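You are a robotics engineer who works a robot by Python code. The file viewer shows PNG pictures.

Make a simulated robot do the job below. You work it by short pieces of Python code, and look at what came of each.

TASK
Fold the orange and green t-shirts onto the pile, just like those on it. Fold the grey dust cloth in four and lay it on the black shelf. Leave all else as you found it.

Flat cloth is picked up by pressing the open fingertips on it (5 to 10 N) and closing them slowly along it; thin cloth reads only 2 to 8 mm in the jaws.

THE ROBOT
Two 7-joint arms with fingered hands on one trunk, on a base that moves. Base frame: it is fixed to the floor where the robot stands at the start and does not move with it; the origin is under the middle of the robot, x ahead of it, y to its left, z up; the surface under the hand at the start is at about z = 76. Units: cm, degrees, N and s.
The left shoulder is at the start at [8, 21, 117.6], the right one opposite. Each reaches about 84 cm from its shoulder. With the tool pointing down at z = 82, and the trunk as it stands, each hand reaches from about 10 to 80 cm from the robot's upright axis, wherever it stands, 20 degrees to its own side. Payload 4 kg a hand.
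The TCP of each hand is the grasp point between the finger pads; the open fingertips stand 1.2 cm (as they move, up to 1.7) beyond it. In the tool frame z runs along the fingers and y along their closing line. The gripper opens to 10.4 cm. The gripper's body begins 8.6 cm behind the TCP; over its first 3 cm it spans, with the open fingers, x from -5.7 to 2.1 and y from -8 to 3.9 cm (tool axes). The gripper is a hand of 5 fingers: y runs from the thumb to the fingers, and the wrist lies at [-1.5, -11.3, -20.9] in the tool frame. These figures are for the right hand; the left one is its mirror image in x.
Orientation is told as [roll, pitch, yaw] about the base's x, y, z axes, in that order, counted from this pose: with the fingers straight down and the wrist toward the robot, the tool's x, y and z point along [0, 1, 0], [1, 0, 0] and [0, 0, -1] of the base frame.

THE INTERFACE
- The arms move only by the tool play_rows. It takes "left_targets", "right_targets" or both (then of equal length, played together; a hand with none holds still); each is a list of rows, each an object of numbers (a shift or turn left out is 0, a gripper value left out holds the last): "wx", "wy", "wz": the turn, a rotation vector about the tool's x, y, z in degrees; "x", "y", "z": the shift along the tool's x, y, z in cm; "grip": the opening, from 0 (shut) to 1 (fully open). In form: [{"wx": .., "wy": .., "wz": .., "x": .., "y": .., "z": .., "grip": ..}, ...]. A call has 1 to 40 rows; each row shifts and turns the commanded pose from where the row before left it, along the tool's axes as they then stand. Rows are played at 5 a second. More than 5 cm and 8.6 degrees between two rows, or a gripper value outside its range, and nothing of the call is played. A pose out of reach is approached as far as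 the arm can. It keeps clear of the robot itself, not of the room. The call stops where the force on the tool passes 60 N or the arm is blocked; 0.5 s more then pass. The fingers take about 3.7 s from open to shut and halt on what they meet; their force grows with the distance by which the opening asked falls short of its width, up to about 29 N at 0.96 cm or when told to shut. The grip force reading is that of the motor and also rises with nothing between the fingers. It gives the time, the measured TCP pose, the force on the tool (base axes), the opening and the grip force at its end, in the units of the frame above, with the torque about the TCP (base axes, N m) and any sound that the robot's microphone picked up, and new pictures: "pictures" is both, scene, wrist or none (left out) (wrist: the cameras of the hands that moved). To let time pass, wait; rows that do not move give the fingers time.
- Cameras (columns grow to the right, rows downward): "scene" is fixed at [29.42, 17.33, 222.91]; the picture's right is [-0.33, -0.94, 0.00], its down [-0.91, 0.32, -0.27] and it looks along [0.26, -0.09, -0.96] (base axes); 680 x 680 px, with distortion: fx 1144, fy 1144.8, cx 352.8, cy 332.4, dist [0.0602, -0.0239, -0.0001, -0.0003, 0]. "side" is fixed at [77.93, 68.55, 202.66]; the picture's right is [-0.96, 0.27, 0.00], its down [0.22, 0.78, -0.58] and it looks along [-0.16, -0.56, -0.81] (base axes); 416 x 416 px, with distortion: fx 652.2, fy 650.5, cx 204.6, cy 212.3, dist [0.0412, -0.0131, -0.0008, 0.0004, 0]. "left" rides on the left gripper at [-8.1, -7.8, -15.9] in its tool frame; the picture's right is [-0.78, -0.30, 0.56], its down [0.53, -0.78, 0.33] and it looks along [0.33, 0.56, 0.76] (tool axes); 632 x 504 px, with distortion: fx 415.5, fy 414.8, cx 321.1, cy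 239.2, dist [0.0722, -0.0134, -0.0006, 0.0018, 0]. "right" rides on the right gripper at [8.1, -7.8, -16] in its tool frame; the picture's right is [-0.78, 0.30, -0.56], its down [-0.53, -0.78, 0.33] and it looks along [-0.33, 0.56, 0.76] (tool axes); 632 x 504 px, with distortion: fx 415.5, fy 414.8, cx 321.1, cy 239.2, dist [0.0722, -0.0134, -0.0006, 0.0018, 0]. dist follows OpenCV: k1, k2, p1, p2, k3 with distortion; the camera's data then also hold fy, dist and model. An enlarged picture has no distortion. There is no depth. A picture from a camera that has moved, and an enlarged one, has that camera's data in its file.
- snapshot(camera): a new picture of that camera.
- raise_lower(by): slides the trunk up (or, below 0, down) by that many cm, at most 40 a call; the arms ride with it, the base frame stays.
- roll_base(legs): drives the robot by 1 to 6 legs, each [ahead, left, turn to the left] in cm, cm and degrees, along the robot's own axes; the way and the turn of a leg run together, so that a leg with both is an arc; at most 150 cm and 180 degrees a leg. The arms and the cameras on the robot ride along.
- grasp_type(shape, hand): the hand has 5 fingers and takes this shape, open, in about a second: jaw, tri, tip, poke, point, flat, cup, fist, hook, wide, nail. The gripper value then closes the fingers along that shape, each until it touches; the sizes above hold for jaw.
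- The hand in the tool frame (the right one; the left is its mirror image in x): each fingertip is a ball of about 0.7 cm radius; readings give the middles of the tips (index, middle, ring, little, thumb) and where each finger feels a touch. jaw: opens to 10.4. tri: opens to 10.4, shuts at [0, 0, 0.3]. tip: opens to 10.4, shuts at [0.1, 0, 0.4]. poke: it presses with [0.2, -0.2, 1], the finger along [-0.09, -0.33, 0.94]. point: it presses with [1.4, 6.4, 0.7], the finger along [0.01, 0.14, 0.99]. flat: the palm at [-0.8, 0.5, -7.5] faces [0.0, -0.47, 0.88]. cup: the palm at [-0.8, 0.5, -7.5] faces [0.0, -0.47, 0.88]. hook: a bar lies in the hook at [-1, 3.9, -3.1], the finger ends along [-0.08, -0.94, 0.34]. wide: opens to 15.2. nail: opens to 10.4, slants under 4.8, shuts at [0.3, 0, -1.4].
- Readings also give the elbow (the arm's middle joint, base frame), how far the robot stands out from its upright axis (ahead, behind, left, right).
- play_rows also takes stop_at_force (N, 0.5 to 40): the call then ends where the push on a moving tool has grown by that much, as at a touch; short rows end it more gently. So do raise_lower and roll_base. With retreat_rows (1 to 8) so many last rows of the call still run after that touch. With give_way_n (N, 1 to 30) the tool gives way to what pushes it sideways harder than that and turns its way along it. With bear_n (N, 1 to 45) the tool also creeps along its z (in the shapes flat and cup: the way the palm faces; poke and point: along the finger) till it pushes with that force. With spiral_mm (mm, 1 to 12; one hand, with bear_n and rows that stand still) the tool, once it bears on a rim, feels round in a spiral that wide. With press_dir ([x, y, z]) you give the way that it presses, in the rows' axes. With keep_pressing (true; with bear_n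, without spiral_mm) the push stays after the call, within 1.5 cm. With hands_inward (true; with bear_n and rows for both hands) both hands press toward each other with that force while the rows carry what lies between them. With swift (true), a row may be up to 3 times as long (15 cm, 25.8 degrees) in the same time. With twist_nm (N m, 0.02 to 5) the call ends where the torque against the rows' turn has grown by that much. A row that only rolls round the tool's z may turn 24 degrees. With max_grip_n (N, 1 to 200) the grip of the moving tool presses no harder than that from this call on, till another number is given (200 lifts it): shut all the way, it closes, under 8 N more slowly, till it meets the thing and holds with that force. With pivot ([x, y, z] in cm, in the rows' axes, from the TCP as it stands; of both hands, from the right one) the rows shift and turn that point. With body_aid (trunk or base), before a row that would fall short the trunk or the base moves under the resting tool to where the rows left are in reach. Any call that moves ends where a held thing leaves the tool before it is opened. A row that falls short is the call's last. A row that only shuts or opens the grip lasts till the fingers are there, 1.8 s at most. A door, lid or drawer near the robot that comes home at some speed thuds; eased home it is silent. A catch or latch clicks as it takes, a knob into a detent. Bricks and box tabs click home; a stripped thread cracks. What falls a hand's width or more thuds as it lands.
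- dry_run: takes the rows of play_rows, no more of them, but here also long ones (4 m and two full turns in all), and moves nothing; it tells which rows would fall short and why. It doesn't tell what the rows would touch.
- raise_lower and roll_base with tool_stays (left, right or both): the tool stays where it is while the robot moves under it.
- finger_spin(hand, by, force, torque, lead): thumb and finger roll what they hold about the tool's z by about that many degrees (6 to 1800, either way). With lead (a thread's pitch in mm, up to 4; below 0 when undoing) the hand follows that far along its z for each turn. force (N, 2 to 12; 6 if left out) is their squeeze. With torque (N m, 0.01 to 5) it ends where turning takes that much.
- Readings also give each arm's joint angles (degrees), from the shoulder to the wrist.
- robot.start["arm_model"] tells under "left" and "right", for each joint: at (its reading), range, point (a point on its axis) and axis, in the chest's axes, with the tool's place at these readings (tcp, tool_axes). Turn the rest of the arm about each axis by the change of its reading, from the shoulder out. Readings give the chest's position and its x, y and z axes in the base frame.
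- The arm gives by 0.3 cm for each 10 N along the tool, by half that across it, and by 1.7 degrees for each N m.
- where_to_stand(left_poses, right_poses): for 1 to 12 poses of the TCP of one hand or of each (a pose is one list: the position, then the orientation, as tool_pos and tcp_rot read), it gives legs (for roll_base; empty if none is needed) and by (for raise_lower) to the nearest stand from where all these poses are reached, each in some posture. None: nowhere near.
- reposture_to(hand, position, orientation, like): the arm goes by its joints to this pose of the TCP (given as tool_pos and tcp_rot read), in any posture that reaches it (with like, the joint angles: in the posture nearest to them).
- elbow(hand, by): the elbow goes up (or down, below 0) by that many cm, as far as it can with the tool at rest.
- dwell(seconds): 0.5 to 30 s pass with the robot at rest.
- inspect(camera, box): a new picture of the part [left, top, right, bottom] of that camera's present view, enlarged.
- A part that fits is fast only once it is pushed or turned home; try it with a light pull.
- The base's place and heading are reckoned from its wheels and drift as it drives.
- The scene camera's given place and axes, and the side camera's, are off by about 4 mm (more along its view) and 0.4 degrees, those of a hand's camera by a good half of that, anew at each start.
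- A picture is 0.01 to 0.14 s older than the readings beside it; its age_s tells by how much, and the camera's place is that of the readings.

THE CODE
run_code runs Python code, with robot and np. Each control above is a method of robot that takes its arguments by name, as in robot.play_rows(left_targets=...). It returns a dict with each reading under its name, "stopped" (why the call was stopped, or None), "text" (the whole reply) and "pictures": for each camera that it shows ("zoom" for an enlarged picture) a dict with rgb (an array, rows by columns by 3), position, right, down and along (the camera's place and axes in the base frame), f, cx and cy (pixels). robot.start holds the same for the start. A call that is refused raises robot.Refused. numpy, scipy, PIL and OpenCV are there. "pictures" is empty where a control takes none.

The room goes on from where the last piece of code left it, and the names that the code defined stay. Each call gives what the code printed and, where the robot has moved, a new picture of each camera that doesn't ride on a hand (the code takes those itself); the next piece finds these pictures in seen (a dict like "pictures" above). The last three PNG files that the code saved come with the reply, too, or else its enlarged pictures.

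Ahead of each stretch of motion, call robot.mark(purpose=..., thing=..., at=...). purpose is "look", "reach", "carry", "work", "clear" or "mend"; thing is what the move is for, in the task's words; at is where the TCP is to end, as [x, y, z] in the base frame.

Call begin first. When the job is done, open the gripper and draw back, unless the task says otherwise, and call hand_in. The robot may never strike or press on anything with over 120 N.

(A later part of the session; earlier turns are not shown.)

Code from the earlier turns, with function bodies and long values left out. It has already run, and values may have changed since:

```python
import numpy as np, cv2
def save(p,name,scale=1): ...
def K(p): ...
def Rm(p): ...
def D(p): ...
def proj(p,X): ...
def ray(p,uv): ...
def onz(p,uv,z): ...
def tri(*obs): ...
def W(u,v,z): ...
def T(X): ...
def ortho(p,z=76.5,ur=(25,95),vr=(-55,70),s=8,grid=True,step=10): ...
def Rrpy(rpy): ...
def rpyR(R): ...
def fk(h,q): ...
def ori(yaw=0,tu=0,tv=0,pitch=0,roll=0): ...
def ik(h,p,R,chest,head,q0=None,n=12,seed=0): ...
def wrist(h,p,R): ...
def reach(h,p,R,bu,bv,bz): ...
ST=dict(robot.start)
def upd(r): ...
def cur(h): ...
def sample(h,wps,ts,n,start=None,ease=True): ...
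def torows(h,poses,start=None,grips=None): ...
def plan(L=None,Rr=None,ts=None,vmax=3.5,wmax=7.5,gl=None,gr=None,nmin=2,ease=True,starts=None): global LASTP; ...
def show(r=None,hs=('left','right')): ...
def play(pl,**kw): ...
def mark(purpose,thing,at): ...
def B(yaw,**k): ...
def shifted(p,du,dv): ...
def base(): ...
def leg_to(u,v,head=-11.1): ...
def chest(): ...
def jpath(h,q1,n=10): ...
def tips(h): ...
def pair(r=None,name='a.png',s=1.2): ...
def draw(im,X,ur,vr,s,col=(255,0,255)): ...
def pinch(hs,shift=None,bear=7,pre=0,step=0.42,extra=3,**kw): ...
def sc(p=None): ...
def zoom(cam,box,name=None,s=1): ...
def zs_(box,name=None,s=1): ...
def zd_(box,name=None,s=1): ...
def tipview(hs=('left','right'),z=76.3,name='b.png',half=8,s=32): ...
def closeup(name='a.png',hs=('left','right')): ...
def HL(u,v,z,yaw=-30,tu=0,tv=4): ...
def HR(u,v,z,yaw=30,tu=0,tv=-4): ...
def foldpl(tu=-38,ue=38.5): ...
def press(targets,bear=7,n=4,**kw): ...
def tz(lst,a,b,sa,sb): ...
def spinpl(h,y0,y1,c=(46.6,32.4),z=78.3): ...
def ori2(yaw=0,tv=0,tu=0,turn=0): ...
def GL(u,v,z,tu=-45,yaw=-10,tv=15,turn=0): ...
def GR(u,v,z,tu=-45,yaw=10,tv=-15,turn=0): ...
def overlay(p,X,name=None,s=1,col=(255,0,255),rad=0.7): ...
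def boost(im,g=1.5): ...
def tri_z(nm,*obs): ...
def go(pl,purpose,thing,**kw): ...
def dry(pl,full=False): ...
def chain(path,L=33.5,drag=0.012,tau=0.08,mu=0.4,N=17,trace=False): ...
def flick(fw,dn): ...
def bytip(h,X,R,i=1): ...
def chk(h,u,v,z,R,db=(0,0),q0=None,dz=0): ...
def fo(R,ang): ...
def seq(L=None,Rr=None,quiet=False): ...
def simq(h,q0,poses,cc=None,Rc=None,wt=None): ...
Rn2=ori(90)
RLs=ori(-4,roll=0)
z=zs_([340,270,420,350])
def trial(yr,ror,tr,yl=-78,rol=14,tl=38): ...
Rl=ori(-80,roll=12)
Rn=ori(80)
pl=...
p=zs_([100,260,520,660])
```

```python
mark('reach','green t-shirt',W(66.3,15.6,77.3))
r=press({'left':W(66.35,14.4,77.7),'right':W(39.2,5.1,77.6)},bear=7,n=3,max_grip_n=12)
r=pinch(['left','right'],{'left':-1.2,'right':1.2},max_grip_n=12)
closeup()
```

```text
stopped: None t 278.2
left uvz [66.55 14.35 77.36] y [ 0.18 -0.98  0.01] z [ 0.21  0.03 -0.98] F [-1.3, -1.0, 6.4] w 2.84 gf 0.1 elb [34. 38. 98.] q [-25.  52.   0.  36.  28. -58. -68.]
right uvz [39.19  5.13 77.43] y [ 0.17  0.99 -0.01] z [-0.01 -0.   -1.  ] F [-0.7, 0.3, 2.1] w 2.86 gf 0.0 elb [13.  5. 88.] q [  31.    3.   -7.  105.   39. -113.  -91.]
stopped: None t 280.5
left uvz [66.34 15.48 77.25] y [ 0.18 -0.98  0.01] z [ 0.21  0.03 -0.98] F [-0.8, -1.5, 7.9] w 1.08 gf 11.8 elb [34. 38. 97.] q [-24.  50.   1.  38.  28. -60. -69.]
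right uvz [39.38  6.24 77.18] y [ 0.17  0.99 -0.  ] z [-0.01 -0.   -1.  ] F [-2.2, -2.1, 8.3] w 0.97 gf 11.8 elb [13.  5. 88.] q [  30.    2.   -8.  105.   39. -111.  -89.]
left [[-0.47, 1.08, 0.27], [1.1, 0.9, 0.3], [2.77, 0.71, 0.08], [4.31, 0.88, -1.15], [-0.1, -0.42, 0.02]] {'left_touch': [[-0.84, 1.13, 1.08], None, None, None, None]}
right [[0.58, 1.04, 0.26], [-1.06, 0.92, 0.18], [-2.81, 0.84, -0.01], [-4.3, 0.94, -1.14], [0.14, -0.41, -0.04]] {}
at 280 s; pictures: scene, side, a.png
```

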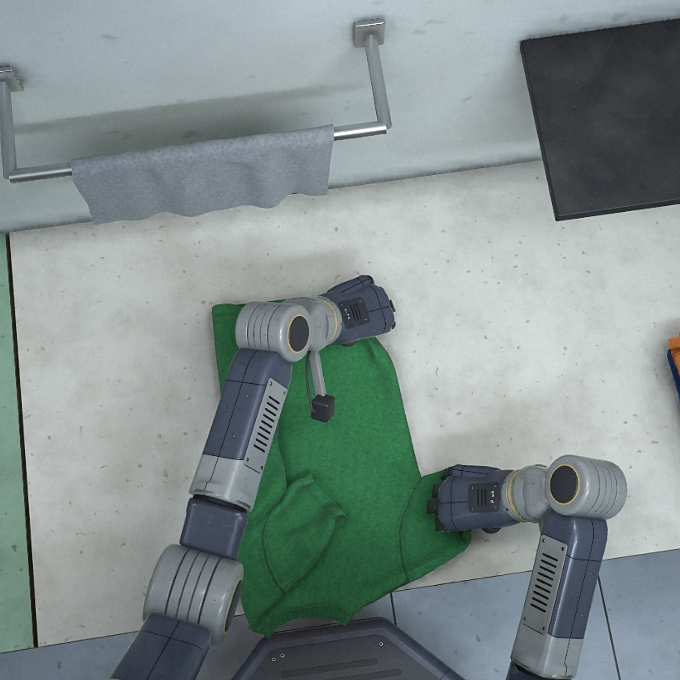

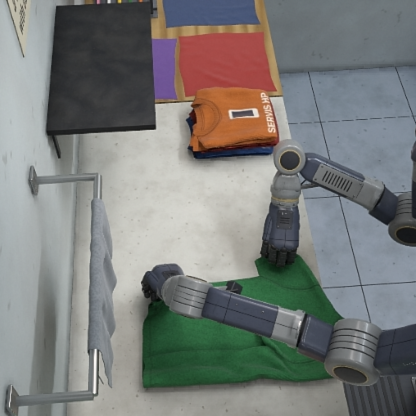

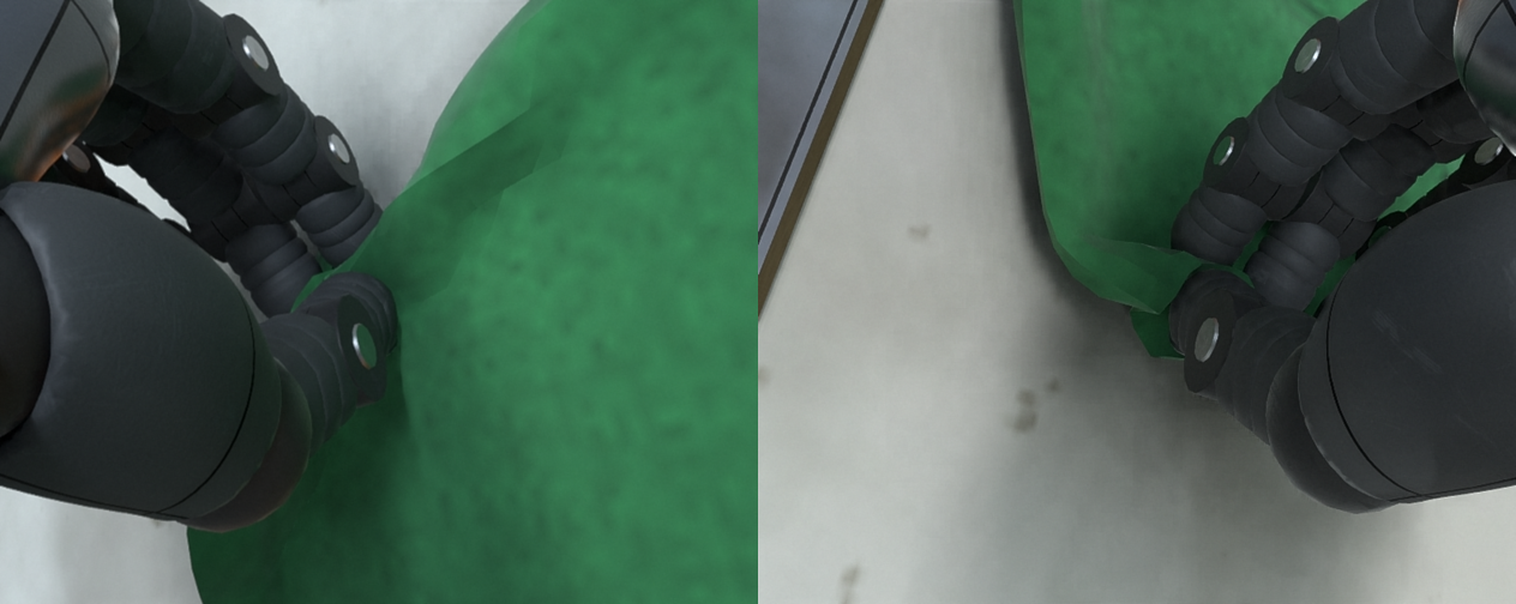

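```python
pl=plan(L=[(W(66.4,15.7,78.8),fo(Rl,-7)),(W(66.5,17.3,80.4),fo(Rl,-18)),(W(66.6,19.1,80.3),fo(Rl,-29)),(W(66.6,20.5,79.3),fo(Rl,-38))],
        Rr=[(W(39.4,8.8,82),fo(Rn,-8)),(W(39.4,15.8,86),fo(Rn,-19)),(W(39.4,23.5,85),fo(Rn,-30)),(W(39.4,28.6,80.7),fo(Rn,-38))],vmax=2.5,wmax=5)
r=go(pl,'work','green t-shirt')
pair()
p=zs_([100,260,520,660]); save(ortho(p,77.3,(24,78),(-4,56),16,step=5),'b.png')
z3=zd_([120,260,370,416],'c.png',2.6)
```

```text
15 rows: every row is in reach
stopped: None t 284.0
left uvz [66.56 20.78 78.68] y [ 0.18 -0.78  0.6 ] z [ 0.19 -0.57 -0.8 ] F [0.9, 0.4, 0.0] w 0.56 gf 12.5 elb [32. 42. 94.] q [ -13.   42.   19.   35.   65.  -70. -102.]
right uvz [39.49 28.76 80.3 ] y [ 0.18  0.77 -0.61] z [-0.   -0.62 -0.79] F [-1.8, -0.4, 0.5] w 0.65 gf 11.6 elb [29.  7. 92.] q [ -12.   34.  -52.   90.   21. -109.  -16.]
at 284 s; pictures: scene, side, a.png, b.png, c.png
```

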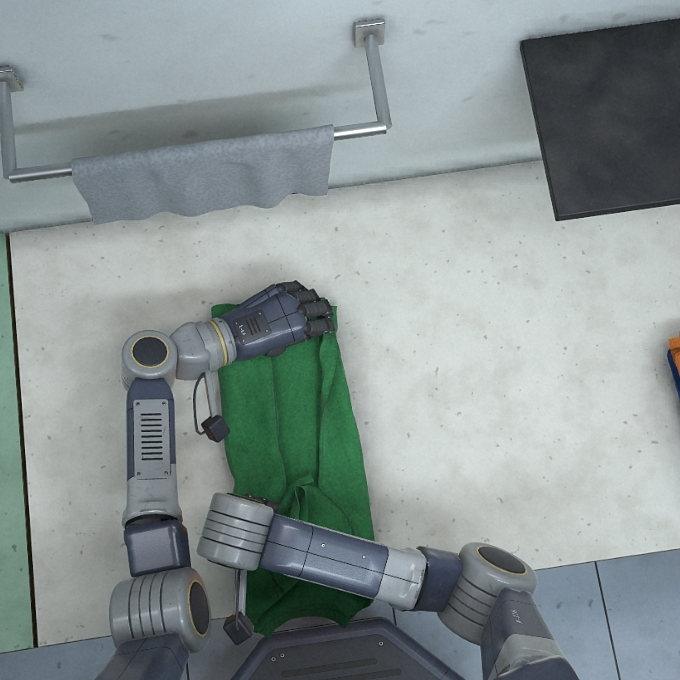

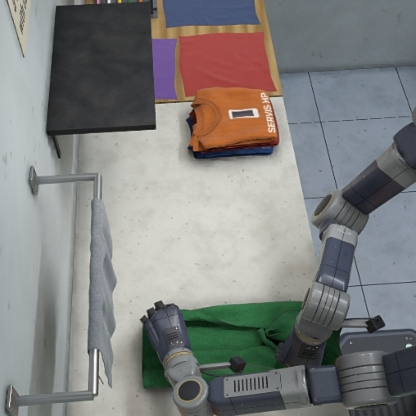

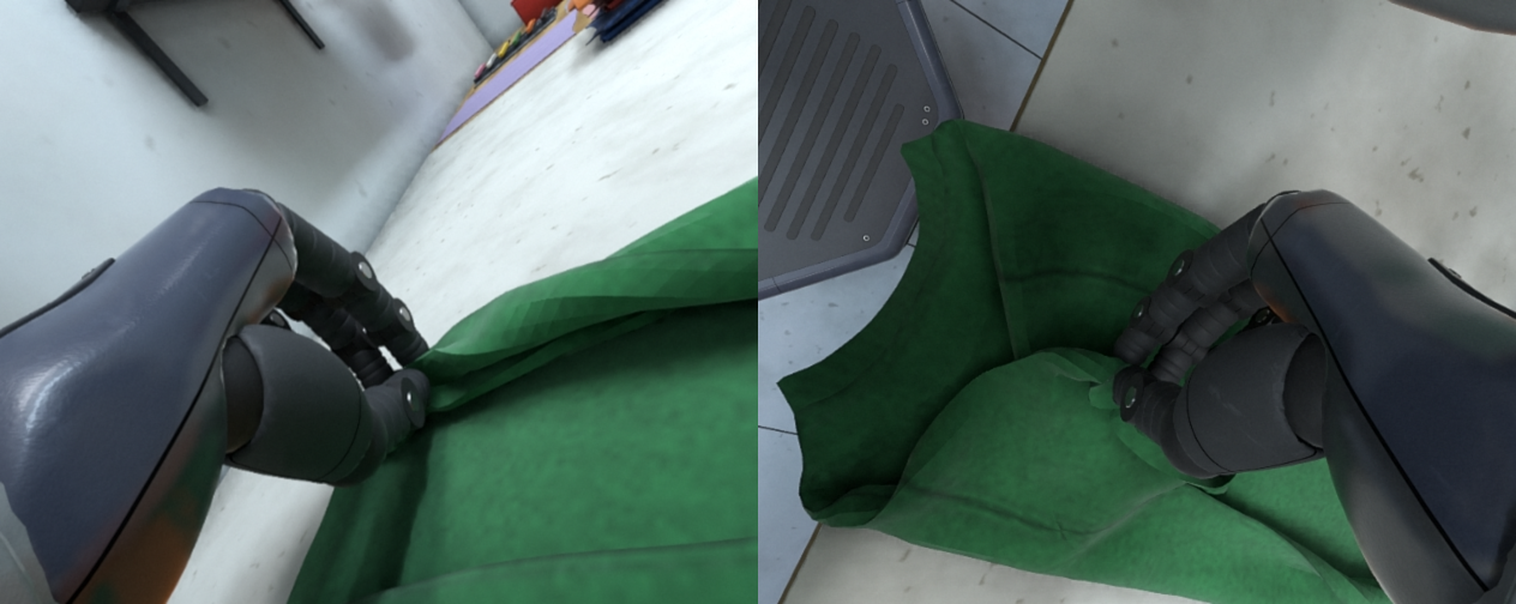

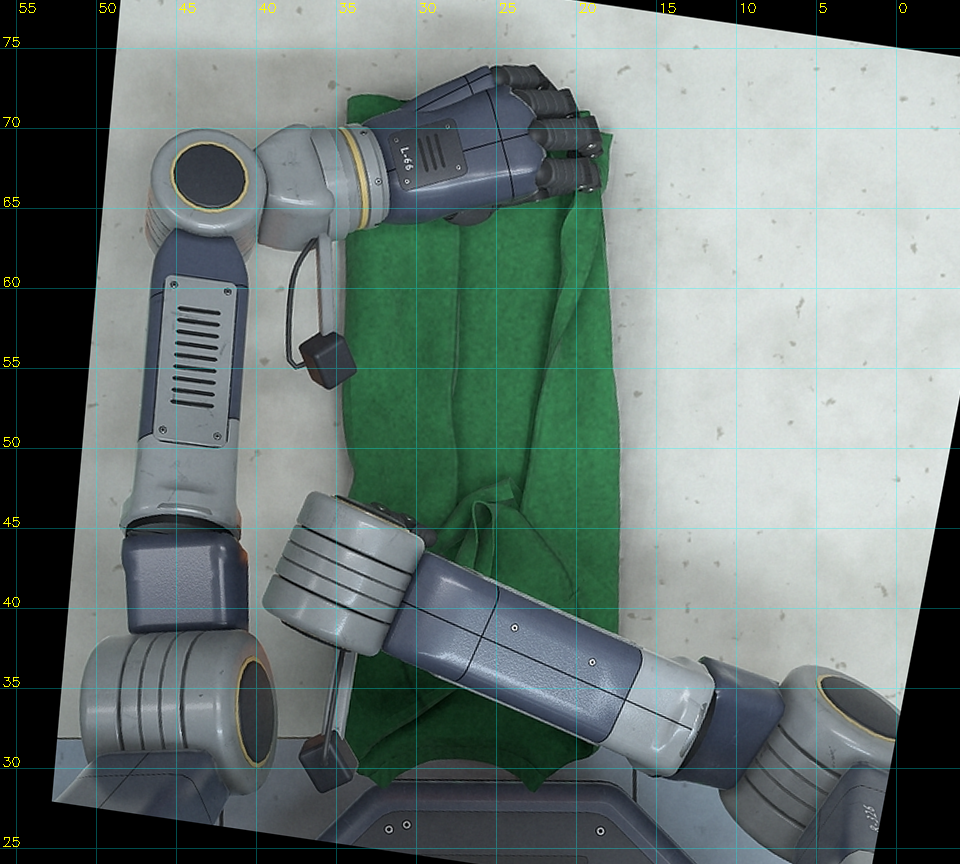

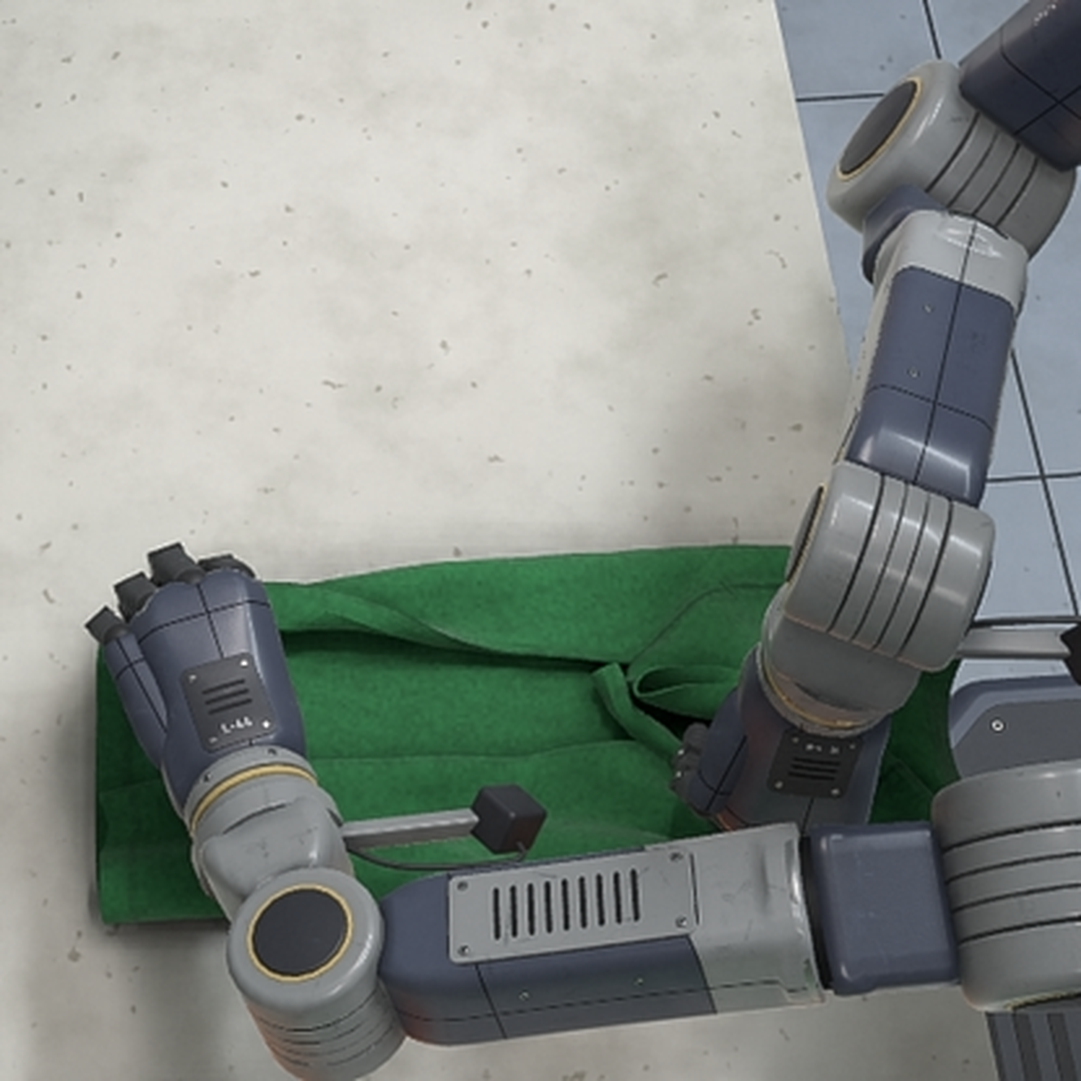

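```python
pl=plan(L=[(W(66.6,21.5,79.0),fo(Rl,-38)),(W(66.6,21.6,80.0),fo(Rl,-28)),(W(66.6,21.3,80.2),fo(Rl,-15)),(W(66.6,21.2,79.9),fo(Rl,-2))],
        Rr=[(W(39.6,30.2,80.0),fo(Rn,-38)),(W(39.8,30.3,80.8),fo(Rn,-30)),(W(40.2,29.6,80.8),fo(Rn,-18)),(W(40.5,29.2,80.0),fo(Rn,-6))],ts=np.array([0.25,0.5,0.75,1]),gl={0.25:0.45},gr={0.25:0.45},vmax=2,wmax=5.5)
r=go(pl,'clear','green t-shirt')
pair()
p=zs_([100,260,520,660]); save(ortho(p,77.3,(24,78),(-4,56),16,step=5),'b.png')
z3=zd_([120,260,370,416],'c.png',2.6)
print(T(tips('left')),T(tips('right')))
```

```text
12 rows: every row is in reach
stopped: None t 287.2
left uvz [66.69 21.14 79.92] y [ 0.18 -0.98  0.03] z [ 0.21  0.01 -0.98] F [1.0, 0.1, -0.9] w 4.66 gf 0.1 elb [33. 41. 95.] q [-18.  46.   2.  50.  30. -70. -71.]
right uvz [40.61 29.07 80.04] y [ 0.17  0.98 -0.1 ] z [ 0.   -0.1  -0.99] F [-1.3, 2.1, 0.1] w 4.52 gf 0.0 elb [19.  3. 88.] q [  8.  14. -44. 104.  30. -89. -38.]
[[66.77 18.04 79.57]
 [68.38 18.29 79.84]
 [69.94 18.59 80.63]
 [71.19 18.7  82.09]
 [66.08 24.34 79.58]] [[40.48 32.07 79.35]
 [42.26 31.76 79.41]
 [43.85 31.56 79.85]
 [45.31 31.74 80.96]
 [40.1  25.9  80.1 ]]
at 287 s; pictures: scene, side, a.png, b.png, c.png
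```

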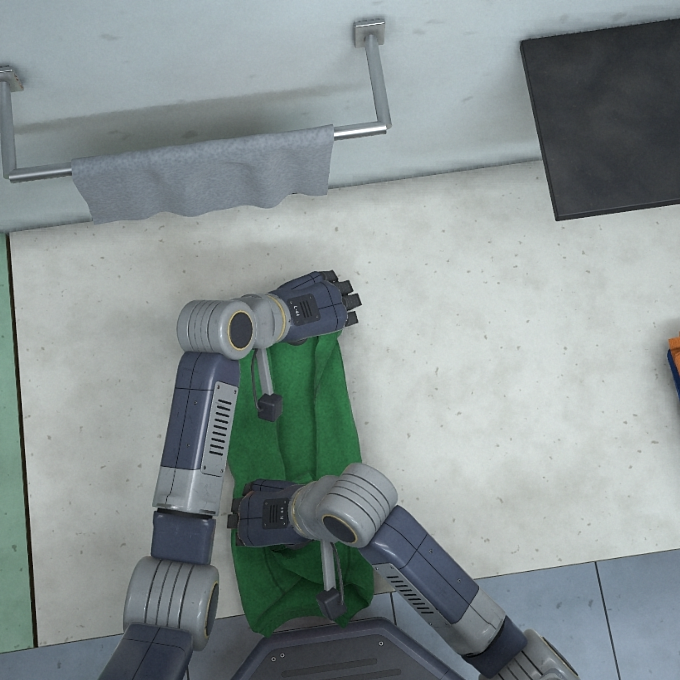

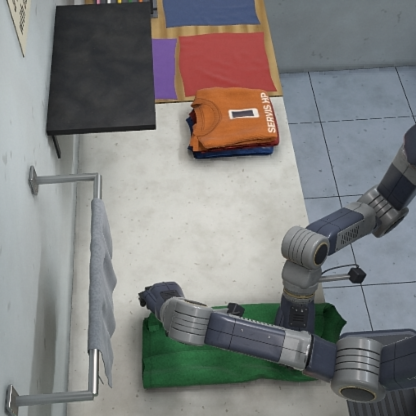

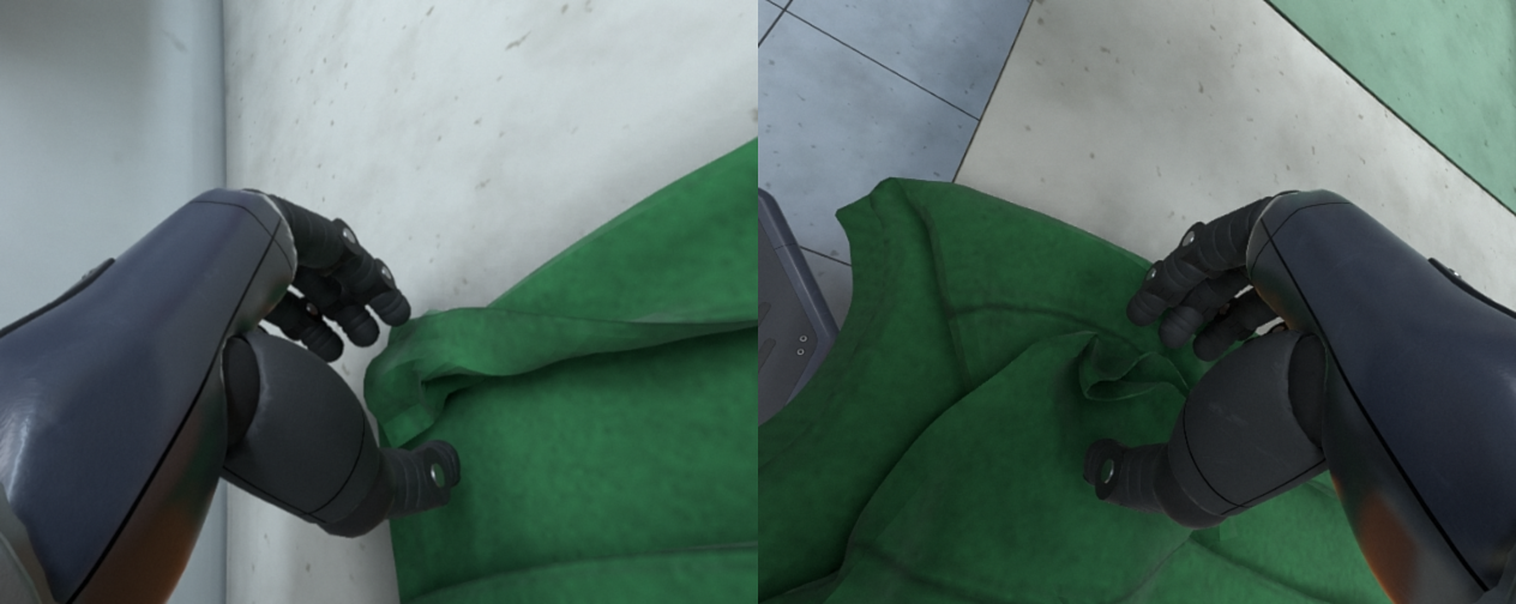

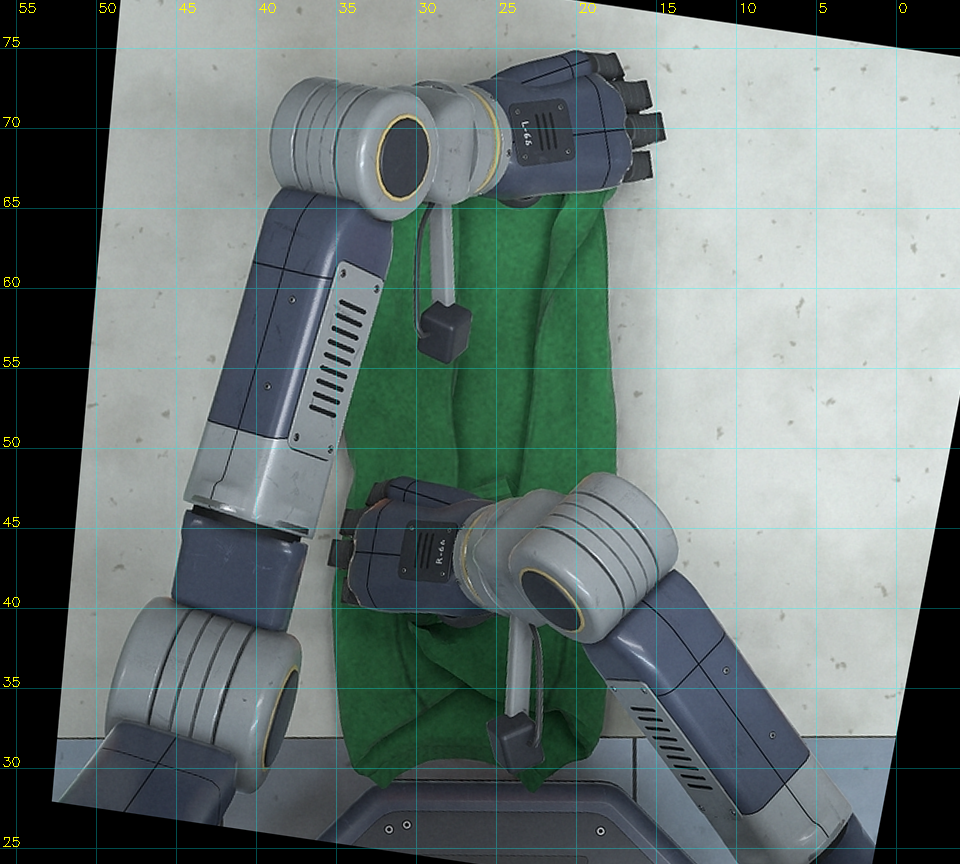

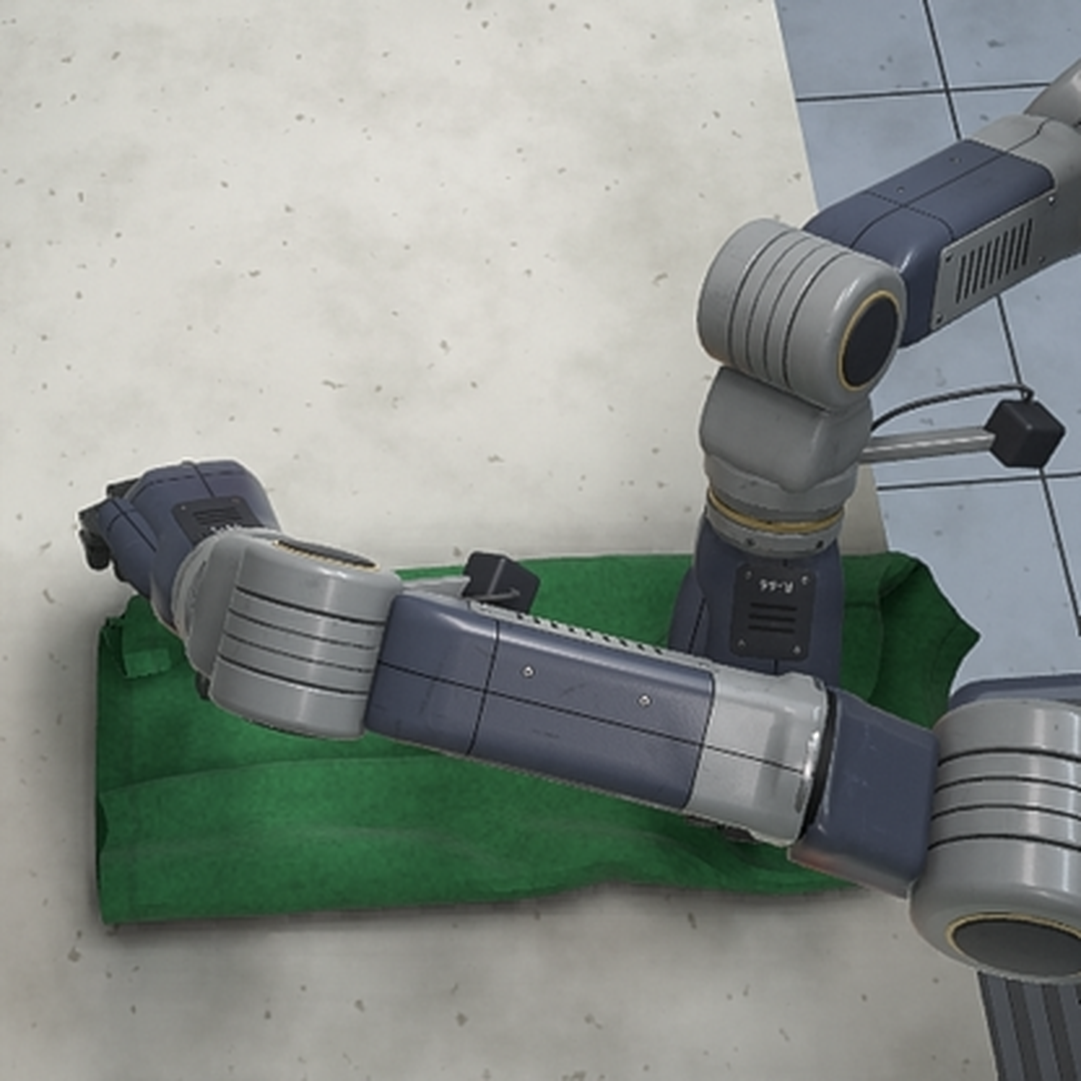

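```python
pl=plan(L=[(W(65.2,20.8,79.7),fo(Rl,2)),(W(64.8,22.5,79.6),fo(Rl,5)),(W(64.8,25.8,79.6),fo(Rl,5))],
        Rr=[(W(40.8,29.8,79.8),fo(Rn,4)),(W(41.0,31.5,79.8),fo(Rn,9)),(W(41.0,34.6,79.8),fo(Rn,9))],vmax=1.3,wmax=5.5)
r=go(pl,'work','green t-shirt')
pair()
p=zs_([100,260,520,660]); save(ortho(p,77.3,(24,78),(-4,56),16,step=5),'b.png')
z3=zd_([120,260,370,416],'c.png',2.6)
print(T(tips('left')),T(tips('right')))
```

```text
8 rows: every row is in reach
stopped: None t 289.2
left uvz [64.78 25.83 79.62] y [ 0.17 -0.98 -0.08] z [ 0.21  0.12 -0.97] F [0.8, -1.1, -1.7] w 4.66 gf 0.1 elb [32. 42. 94.] q [-15.  41.  -1.  60.  25. -77. -70.]
right uvz [40.97 34.65 79.75] y [0.18 0.97 0.15] z [-0.    0.15 -0.99] F [-0.1, -0.4, 0.0] w 4.52 gf 0.2 elb [18.  3. 88.] q [  8.  11. -42.  99.  40. -74. -43.]
[[64.79 22.74 78.89]
 [66.45 22.99 79.21]
 [68.01 23.19 80.03]
 [69.26 23.11 81.5 ]
 [64.2  29.05 79.65]] [[40.85 37.72 79.85]
 [42.62 37.4  79.82]
 [44.21 37.09 80.18]
 [45.68 36.97 81.3 ]
 [40.44 31.57 79.  ]]
at 289 s; pictures: scene, side, a.png, b.png, c.png
```

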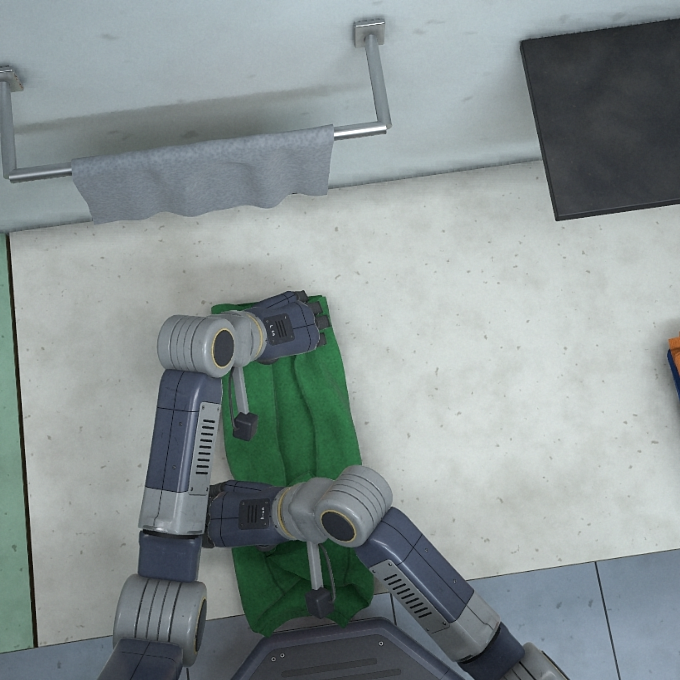

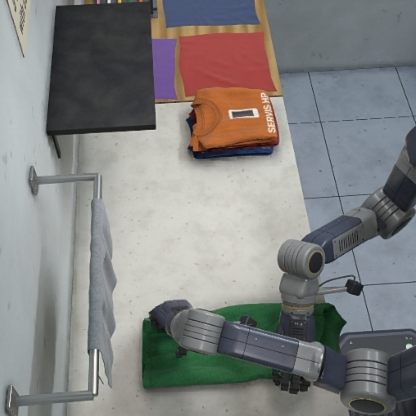

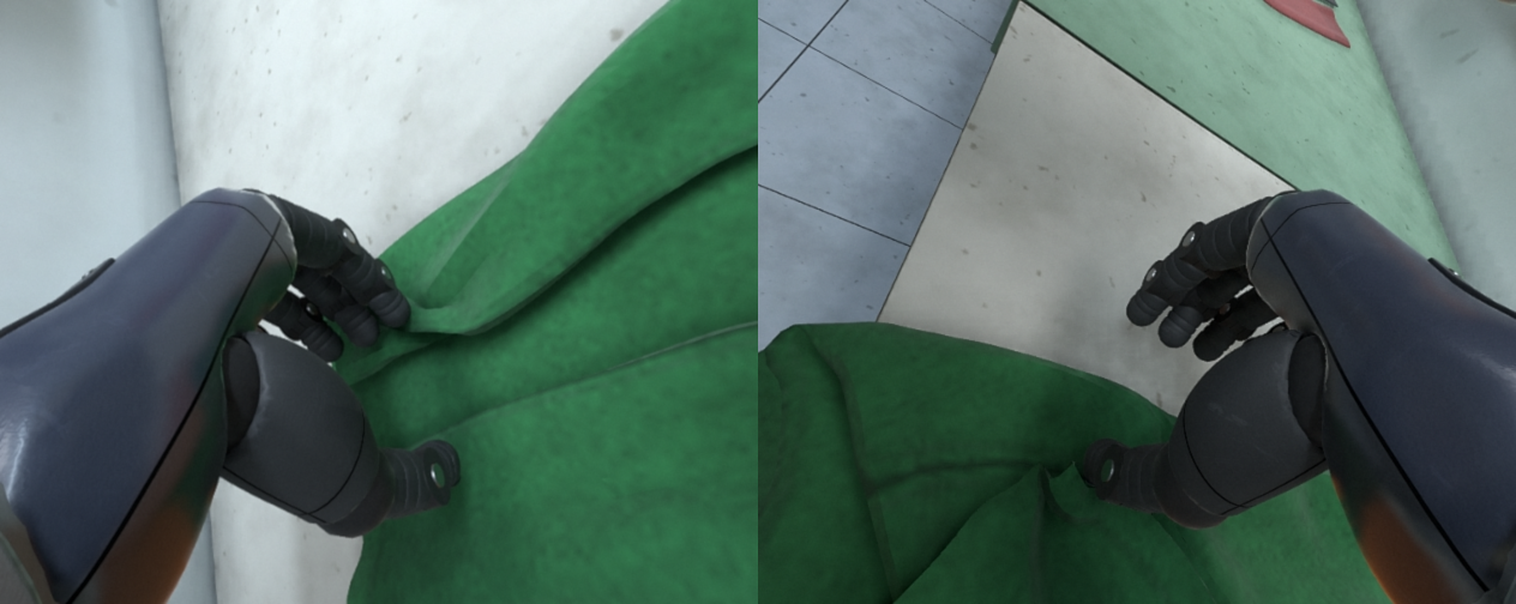

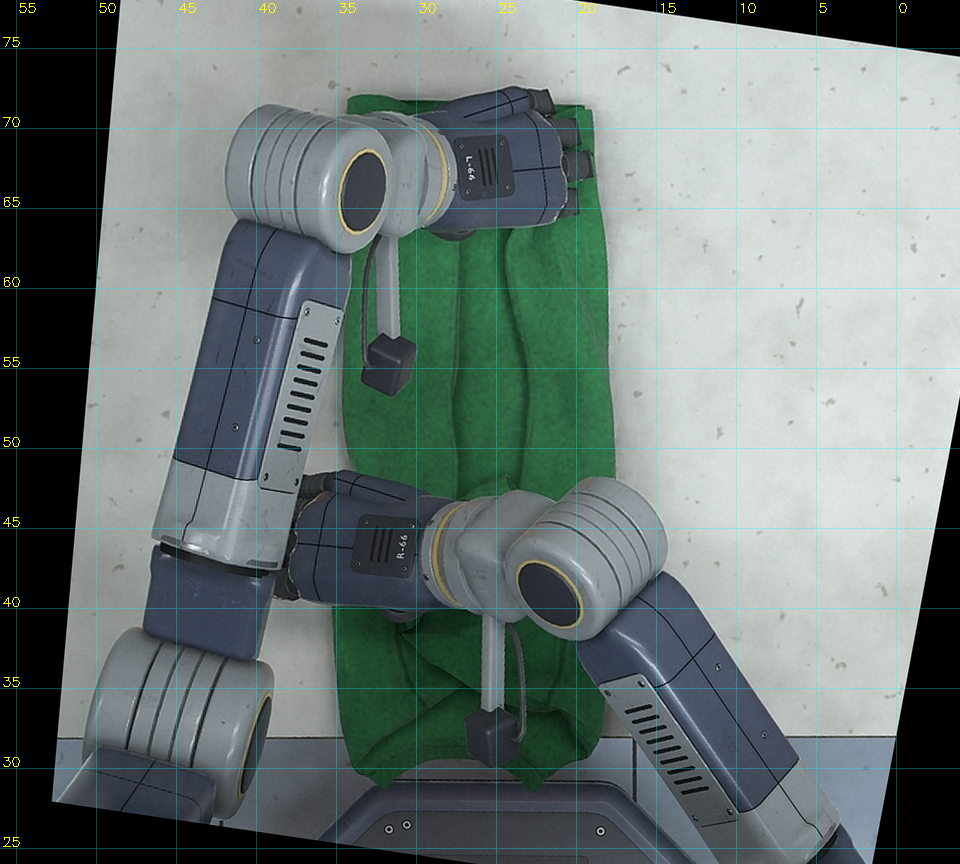

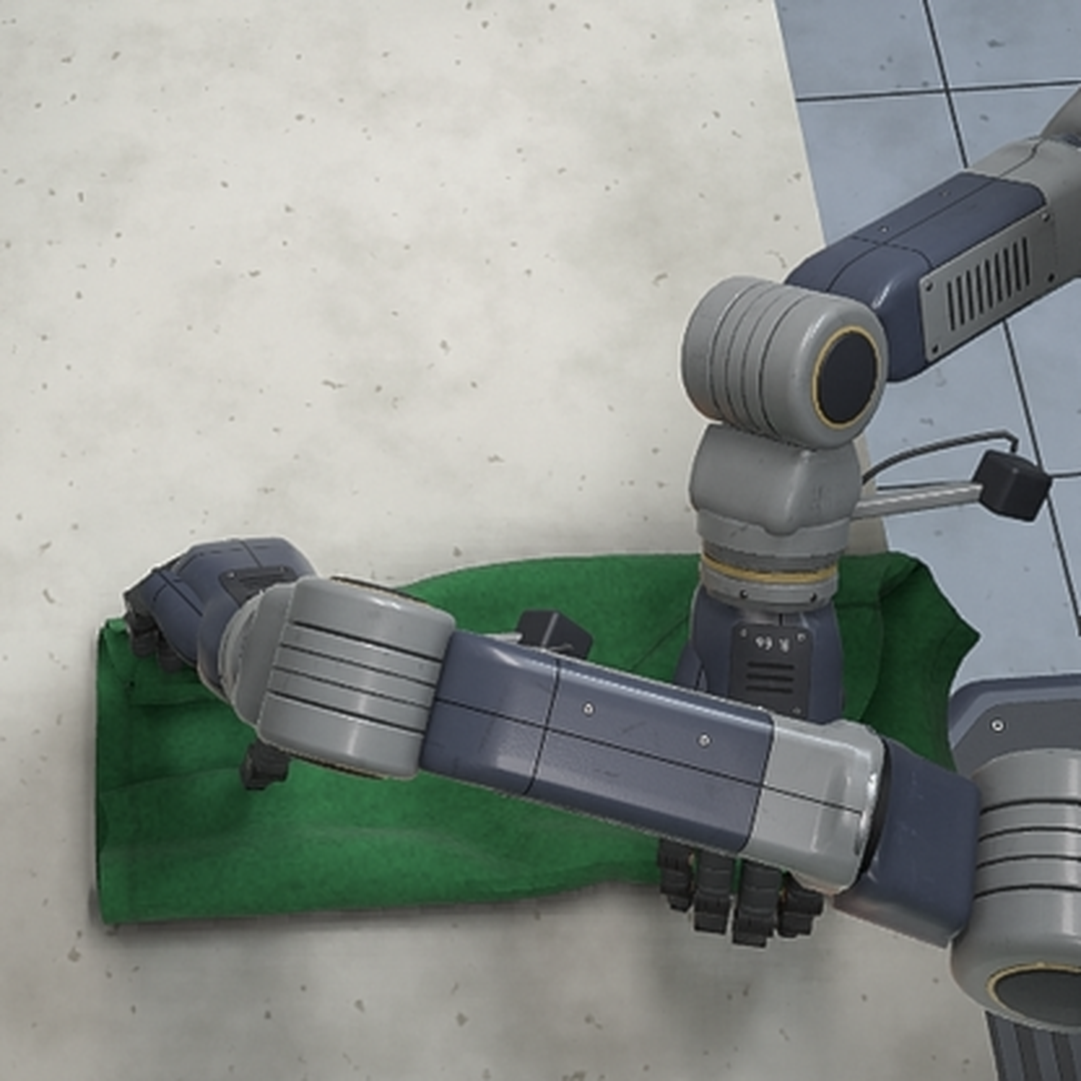

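```python
def CL(u,v,z,tu=-30,turn=-25,tv=6): return (W(u,v,z),ori2(0,tv,tu,turn))
def CR(u,v,z,tu=-30,turn=25,tv=-6): return (W(u,v,z),ori2(0,tv,tu,turn))
def trial(du,tu,turn,tv,sep=6):
    c0=26.8
    path=[(46-du,86,-10,11),(33-du,80,tu,sep+1),(30.5-du,76.5,tu,sep),(32.5-du,77.6,tu,sep),(38-du,88,tu*0.6,sep),(52-du,94,-5,sep),(69-du,81.5,8,sep),(72-du,81,8,sep)]
    Ls=[CL(u,c0+s,z,t,-turn,tv) for u,z,t,s in path]; Rs=[CR(u,c0-s,z,t,turn,-tv) for u,z,t,s in path]
    Ls=[(W(58-du,33,86),ori(-60,roll=8))]+Ls; Rs=[(W(43-du,24,85),ori(65))]+Rs
    print((du,tu,turn,tv),end=' '); t=seq(Ls,Rs,True); print(t[:260])
for a in [(0,-30,25,6),(0,-30,40,0),(0,-25,55,0),(-5,-30,25,6),(-5,-30,40,0),(-5,-22,30,4),(-8,-30,25,6)]: trial(*a)
```

```text
(0, -30, 25, 6) every row is in reach
(0, -30, 40, 0) every row is in reach
(0, -25, 55, 0) every row is in reach
(-5, -30, 25, 6) every row is in reach
(-5, -30, 40, 0) every row is in reach
(-5, -22, 30, 4) every row is in reach
(-8, -30, 25, 6) left hand would fall short: row 9 (row 9: joint 4 at its end (1 is at the shoulder); short by 2.2 cm and 0.0 degrees; no clear posture reaches the last pose from here; it does with the base 10.0 cm ahead and 0.0 to the left; it does with the tool turned by [5.
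at 289 s; pictures: scene, side
```

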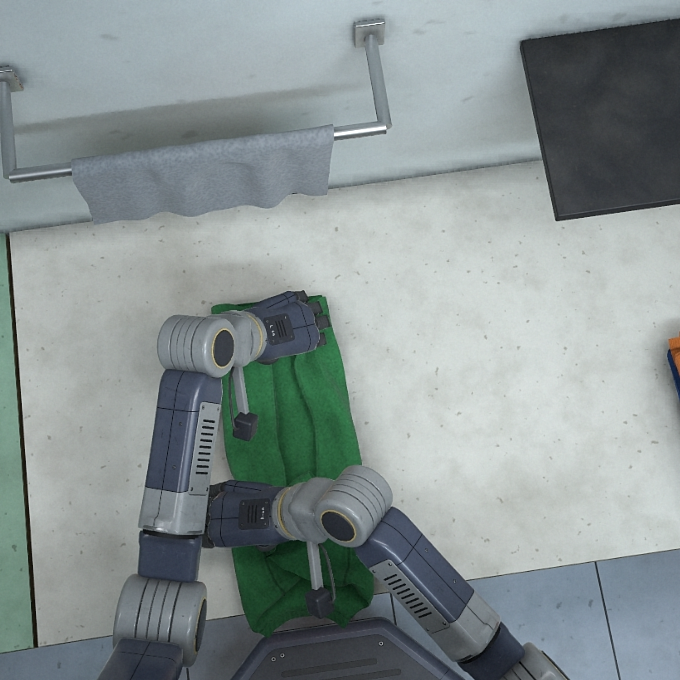

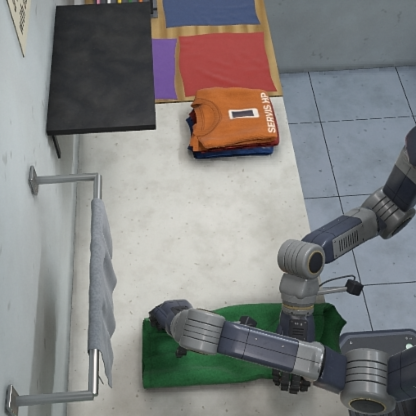

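```python
pl=plan(L=[(W(64.8,27.6,81.3),fo(Rl,3)),(W(58,33,86),ori(-60,roll=8)),CL(45,36.5,87,-12,-35,6),CL(34.5,34.3,83.5,-27,-26,6),CL(30.3,33.6,80.5)],
        Rr=[(W(41,33.6,82.5),fo(Rn,6)),(W(40,25,85),ori(66)),CR(36.5,19.5,85.5,-12,42,-4),CR(32.5,19.5,83.2,-26,28,-6),CR(30.3,20,80.5)],gl={0.4:0.42},gr={0.4:0.42},vmax=4,wmax=8)
r=go(pl,'reach','green t-shirt')
a,b=pair()
p=zs_([150,280,450,680]); save(ortho(p,77.3,(24,78),(8,46),20,step=5),'b.png')
z3=zd_([120,260,370,416],'c.png',2.6)
print(T(tips('left')),T(tips('right')))
```

```text
14 rows: every row is in reach
stopped: None t 293.8
left uvz [30.14 33.59 80.59] y [ 0.78 -0.37  0.5 ] z [ 0.4  -0.31 -0.86] F [0.3, 1.1, -0.5] w 4.45 gf 0.1 elb [ -9.  62. 105.] q [-32. -60.  -4. 124.  53.   7. -49.]
right uvz [30.19 19.99 80.54] y [0.79 0.37 0.5 ] z [ 0.4   0.3  -0.86] F [-0.5, 0.1, 0.7] w 4.25 gf 0.1 elb [ -9.  -9. 104.] q [-31. -58.  -7. 124.  71.   7. -69.]
[[32.24 31.81 81.75]
 [33.05 33.43 81.53]
 [33.83 34.95 81.84]
 [34.17 36.6  82.81]
 [27.95 34.57 78.85]] [[32.36 21.65 81.73]
 [33.1  20.22 81.48]
 [33.84 18.63 81.7 ]
 [34.14 16.97 82.67]
 [27.95 18.99 78.73]]
at 294 s; pictures: scene, side, a.png, b.png, c.png
```

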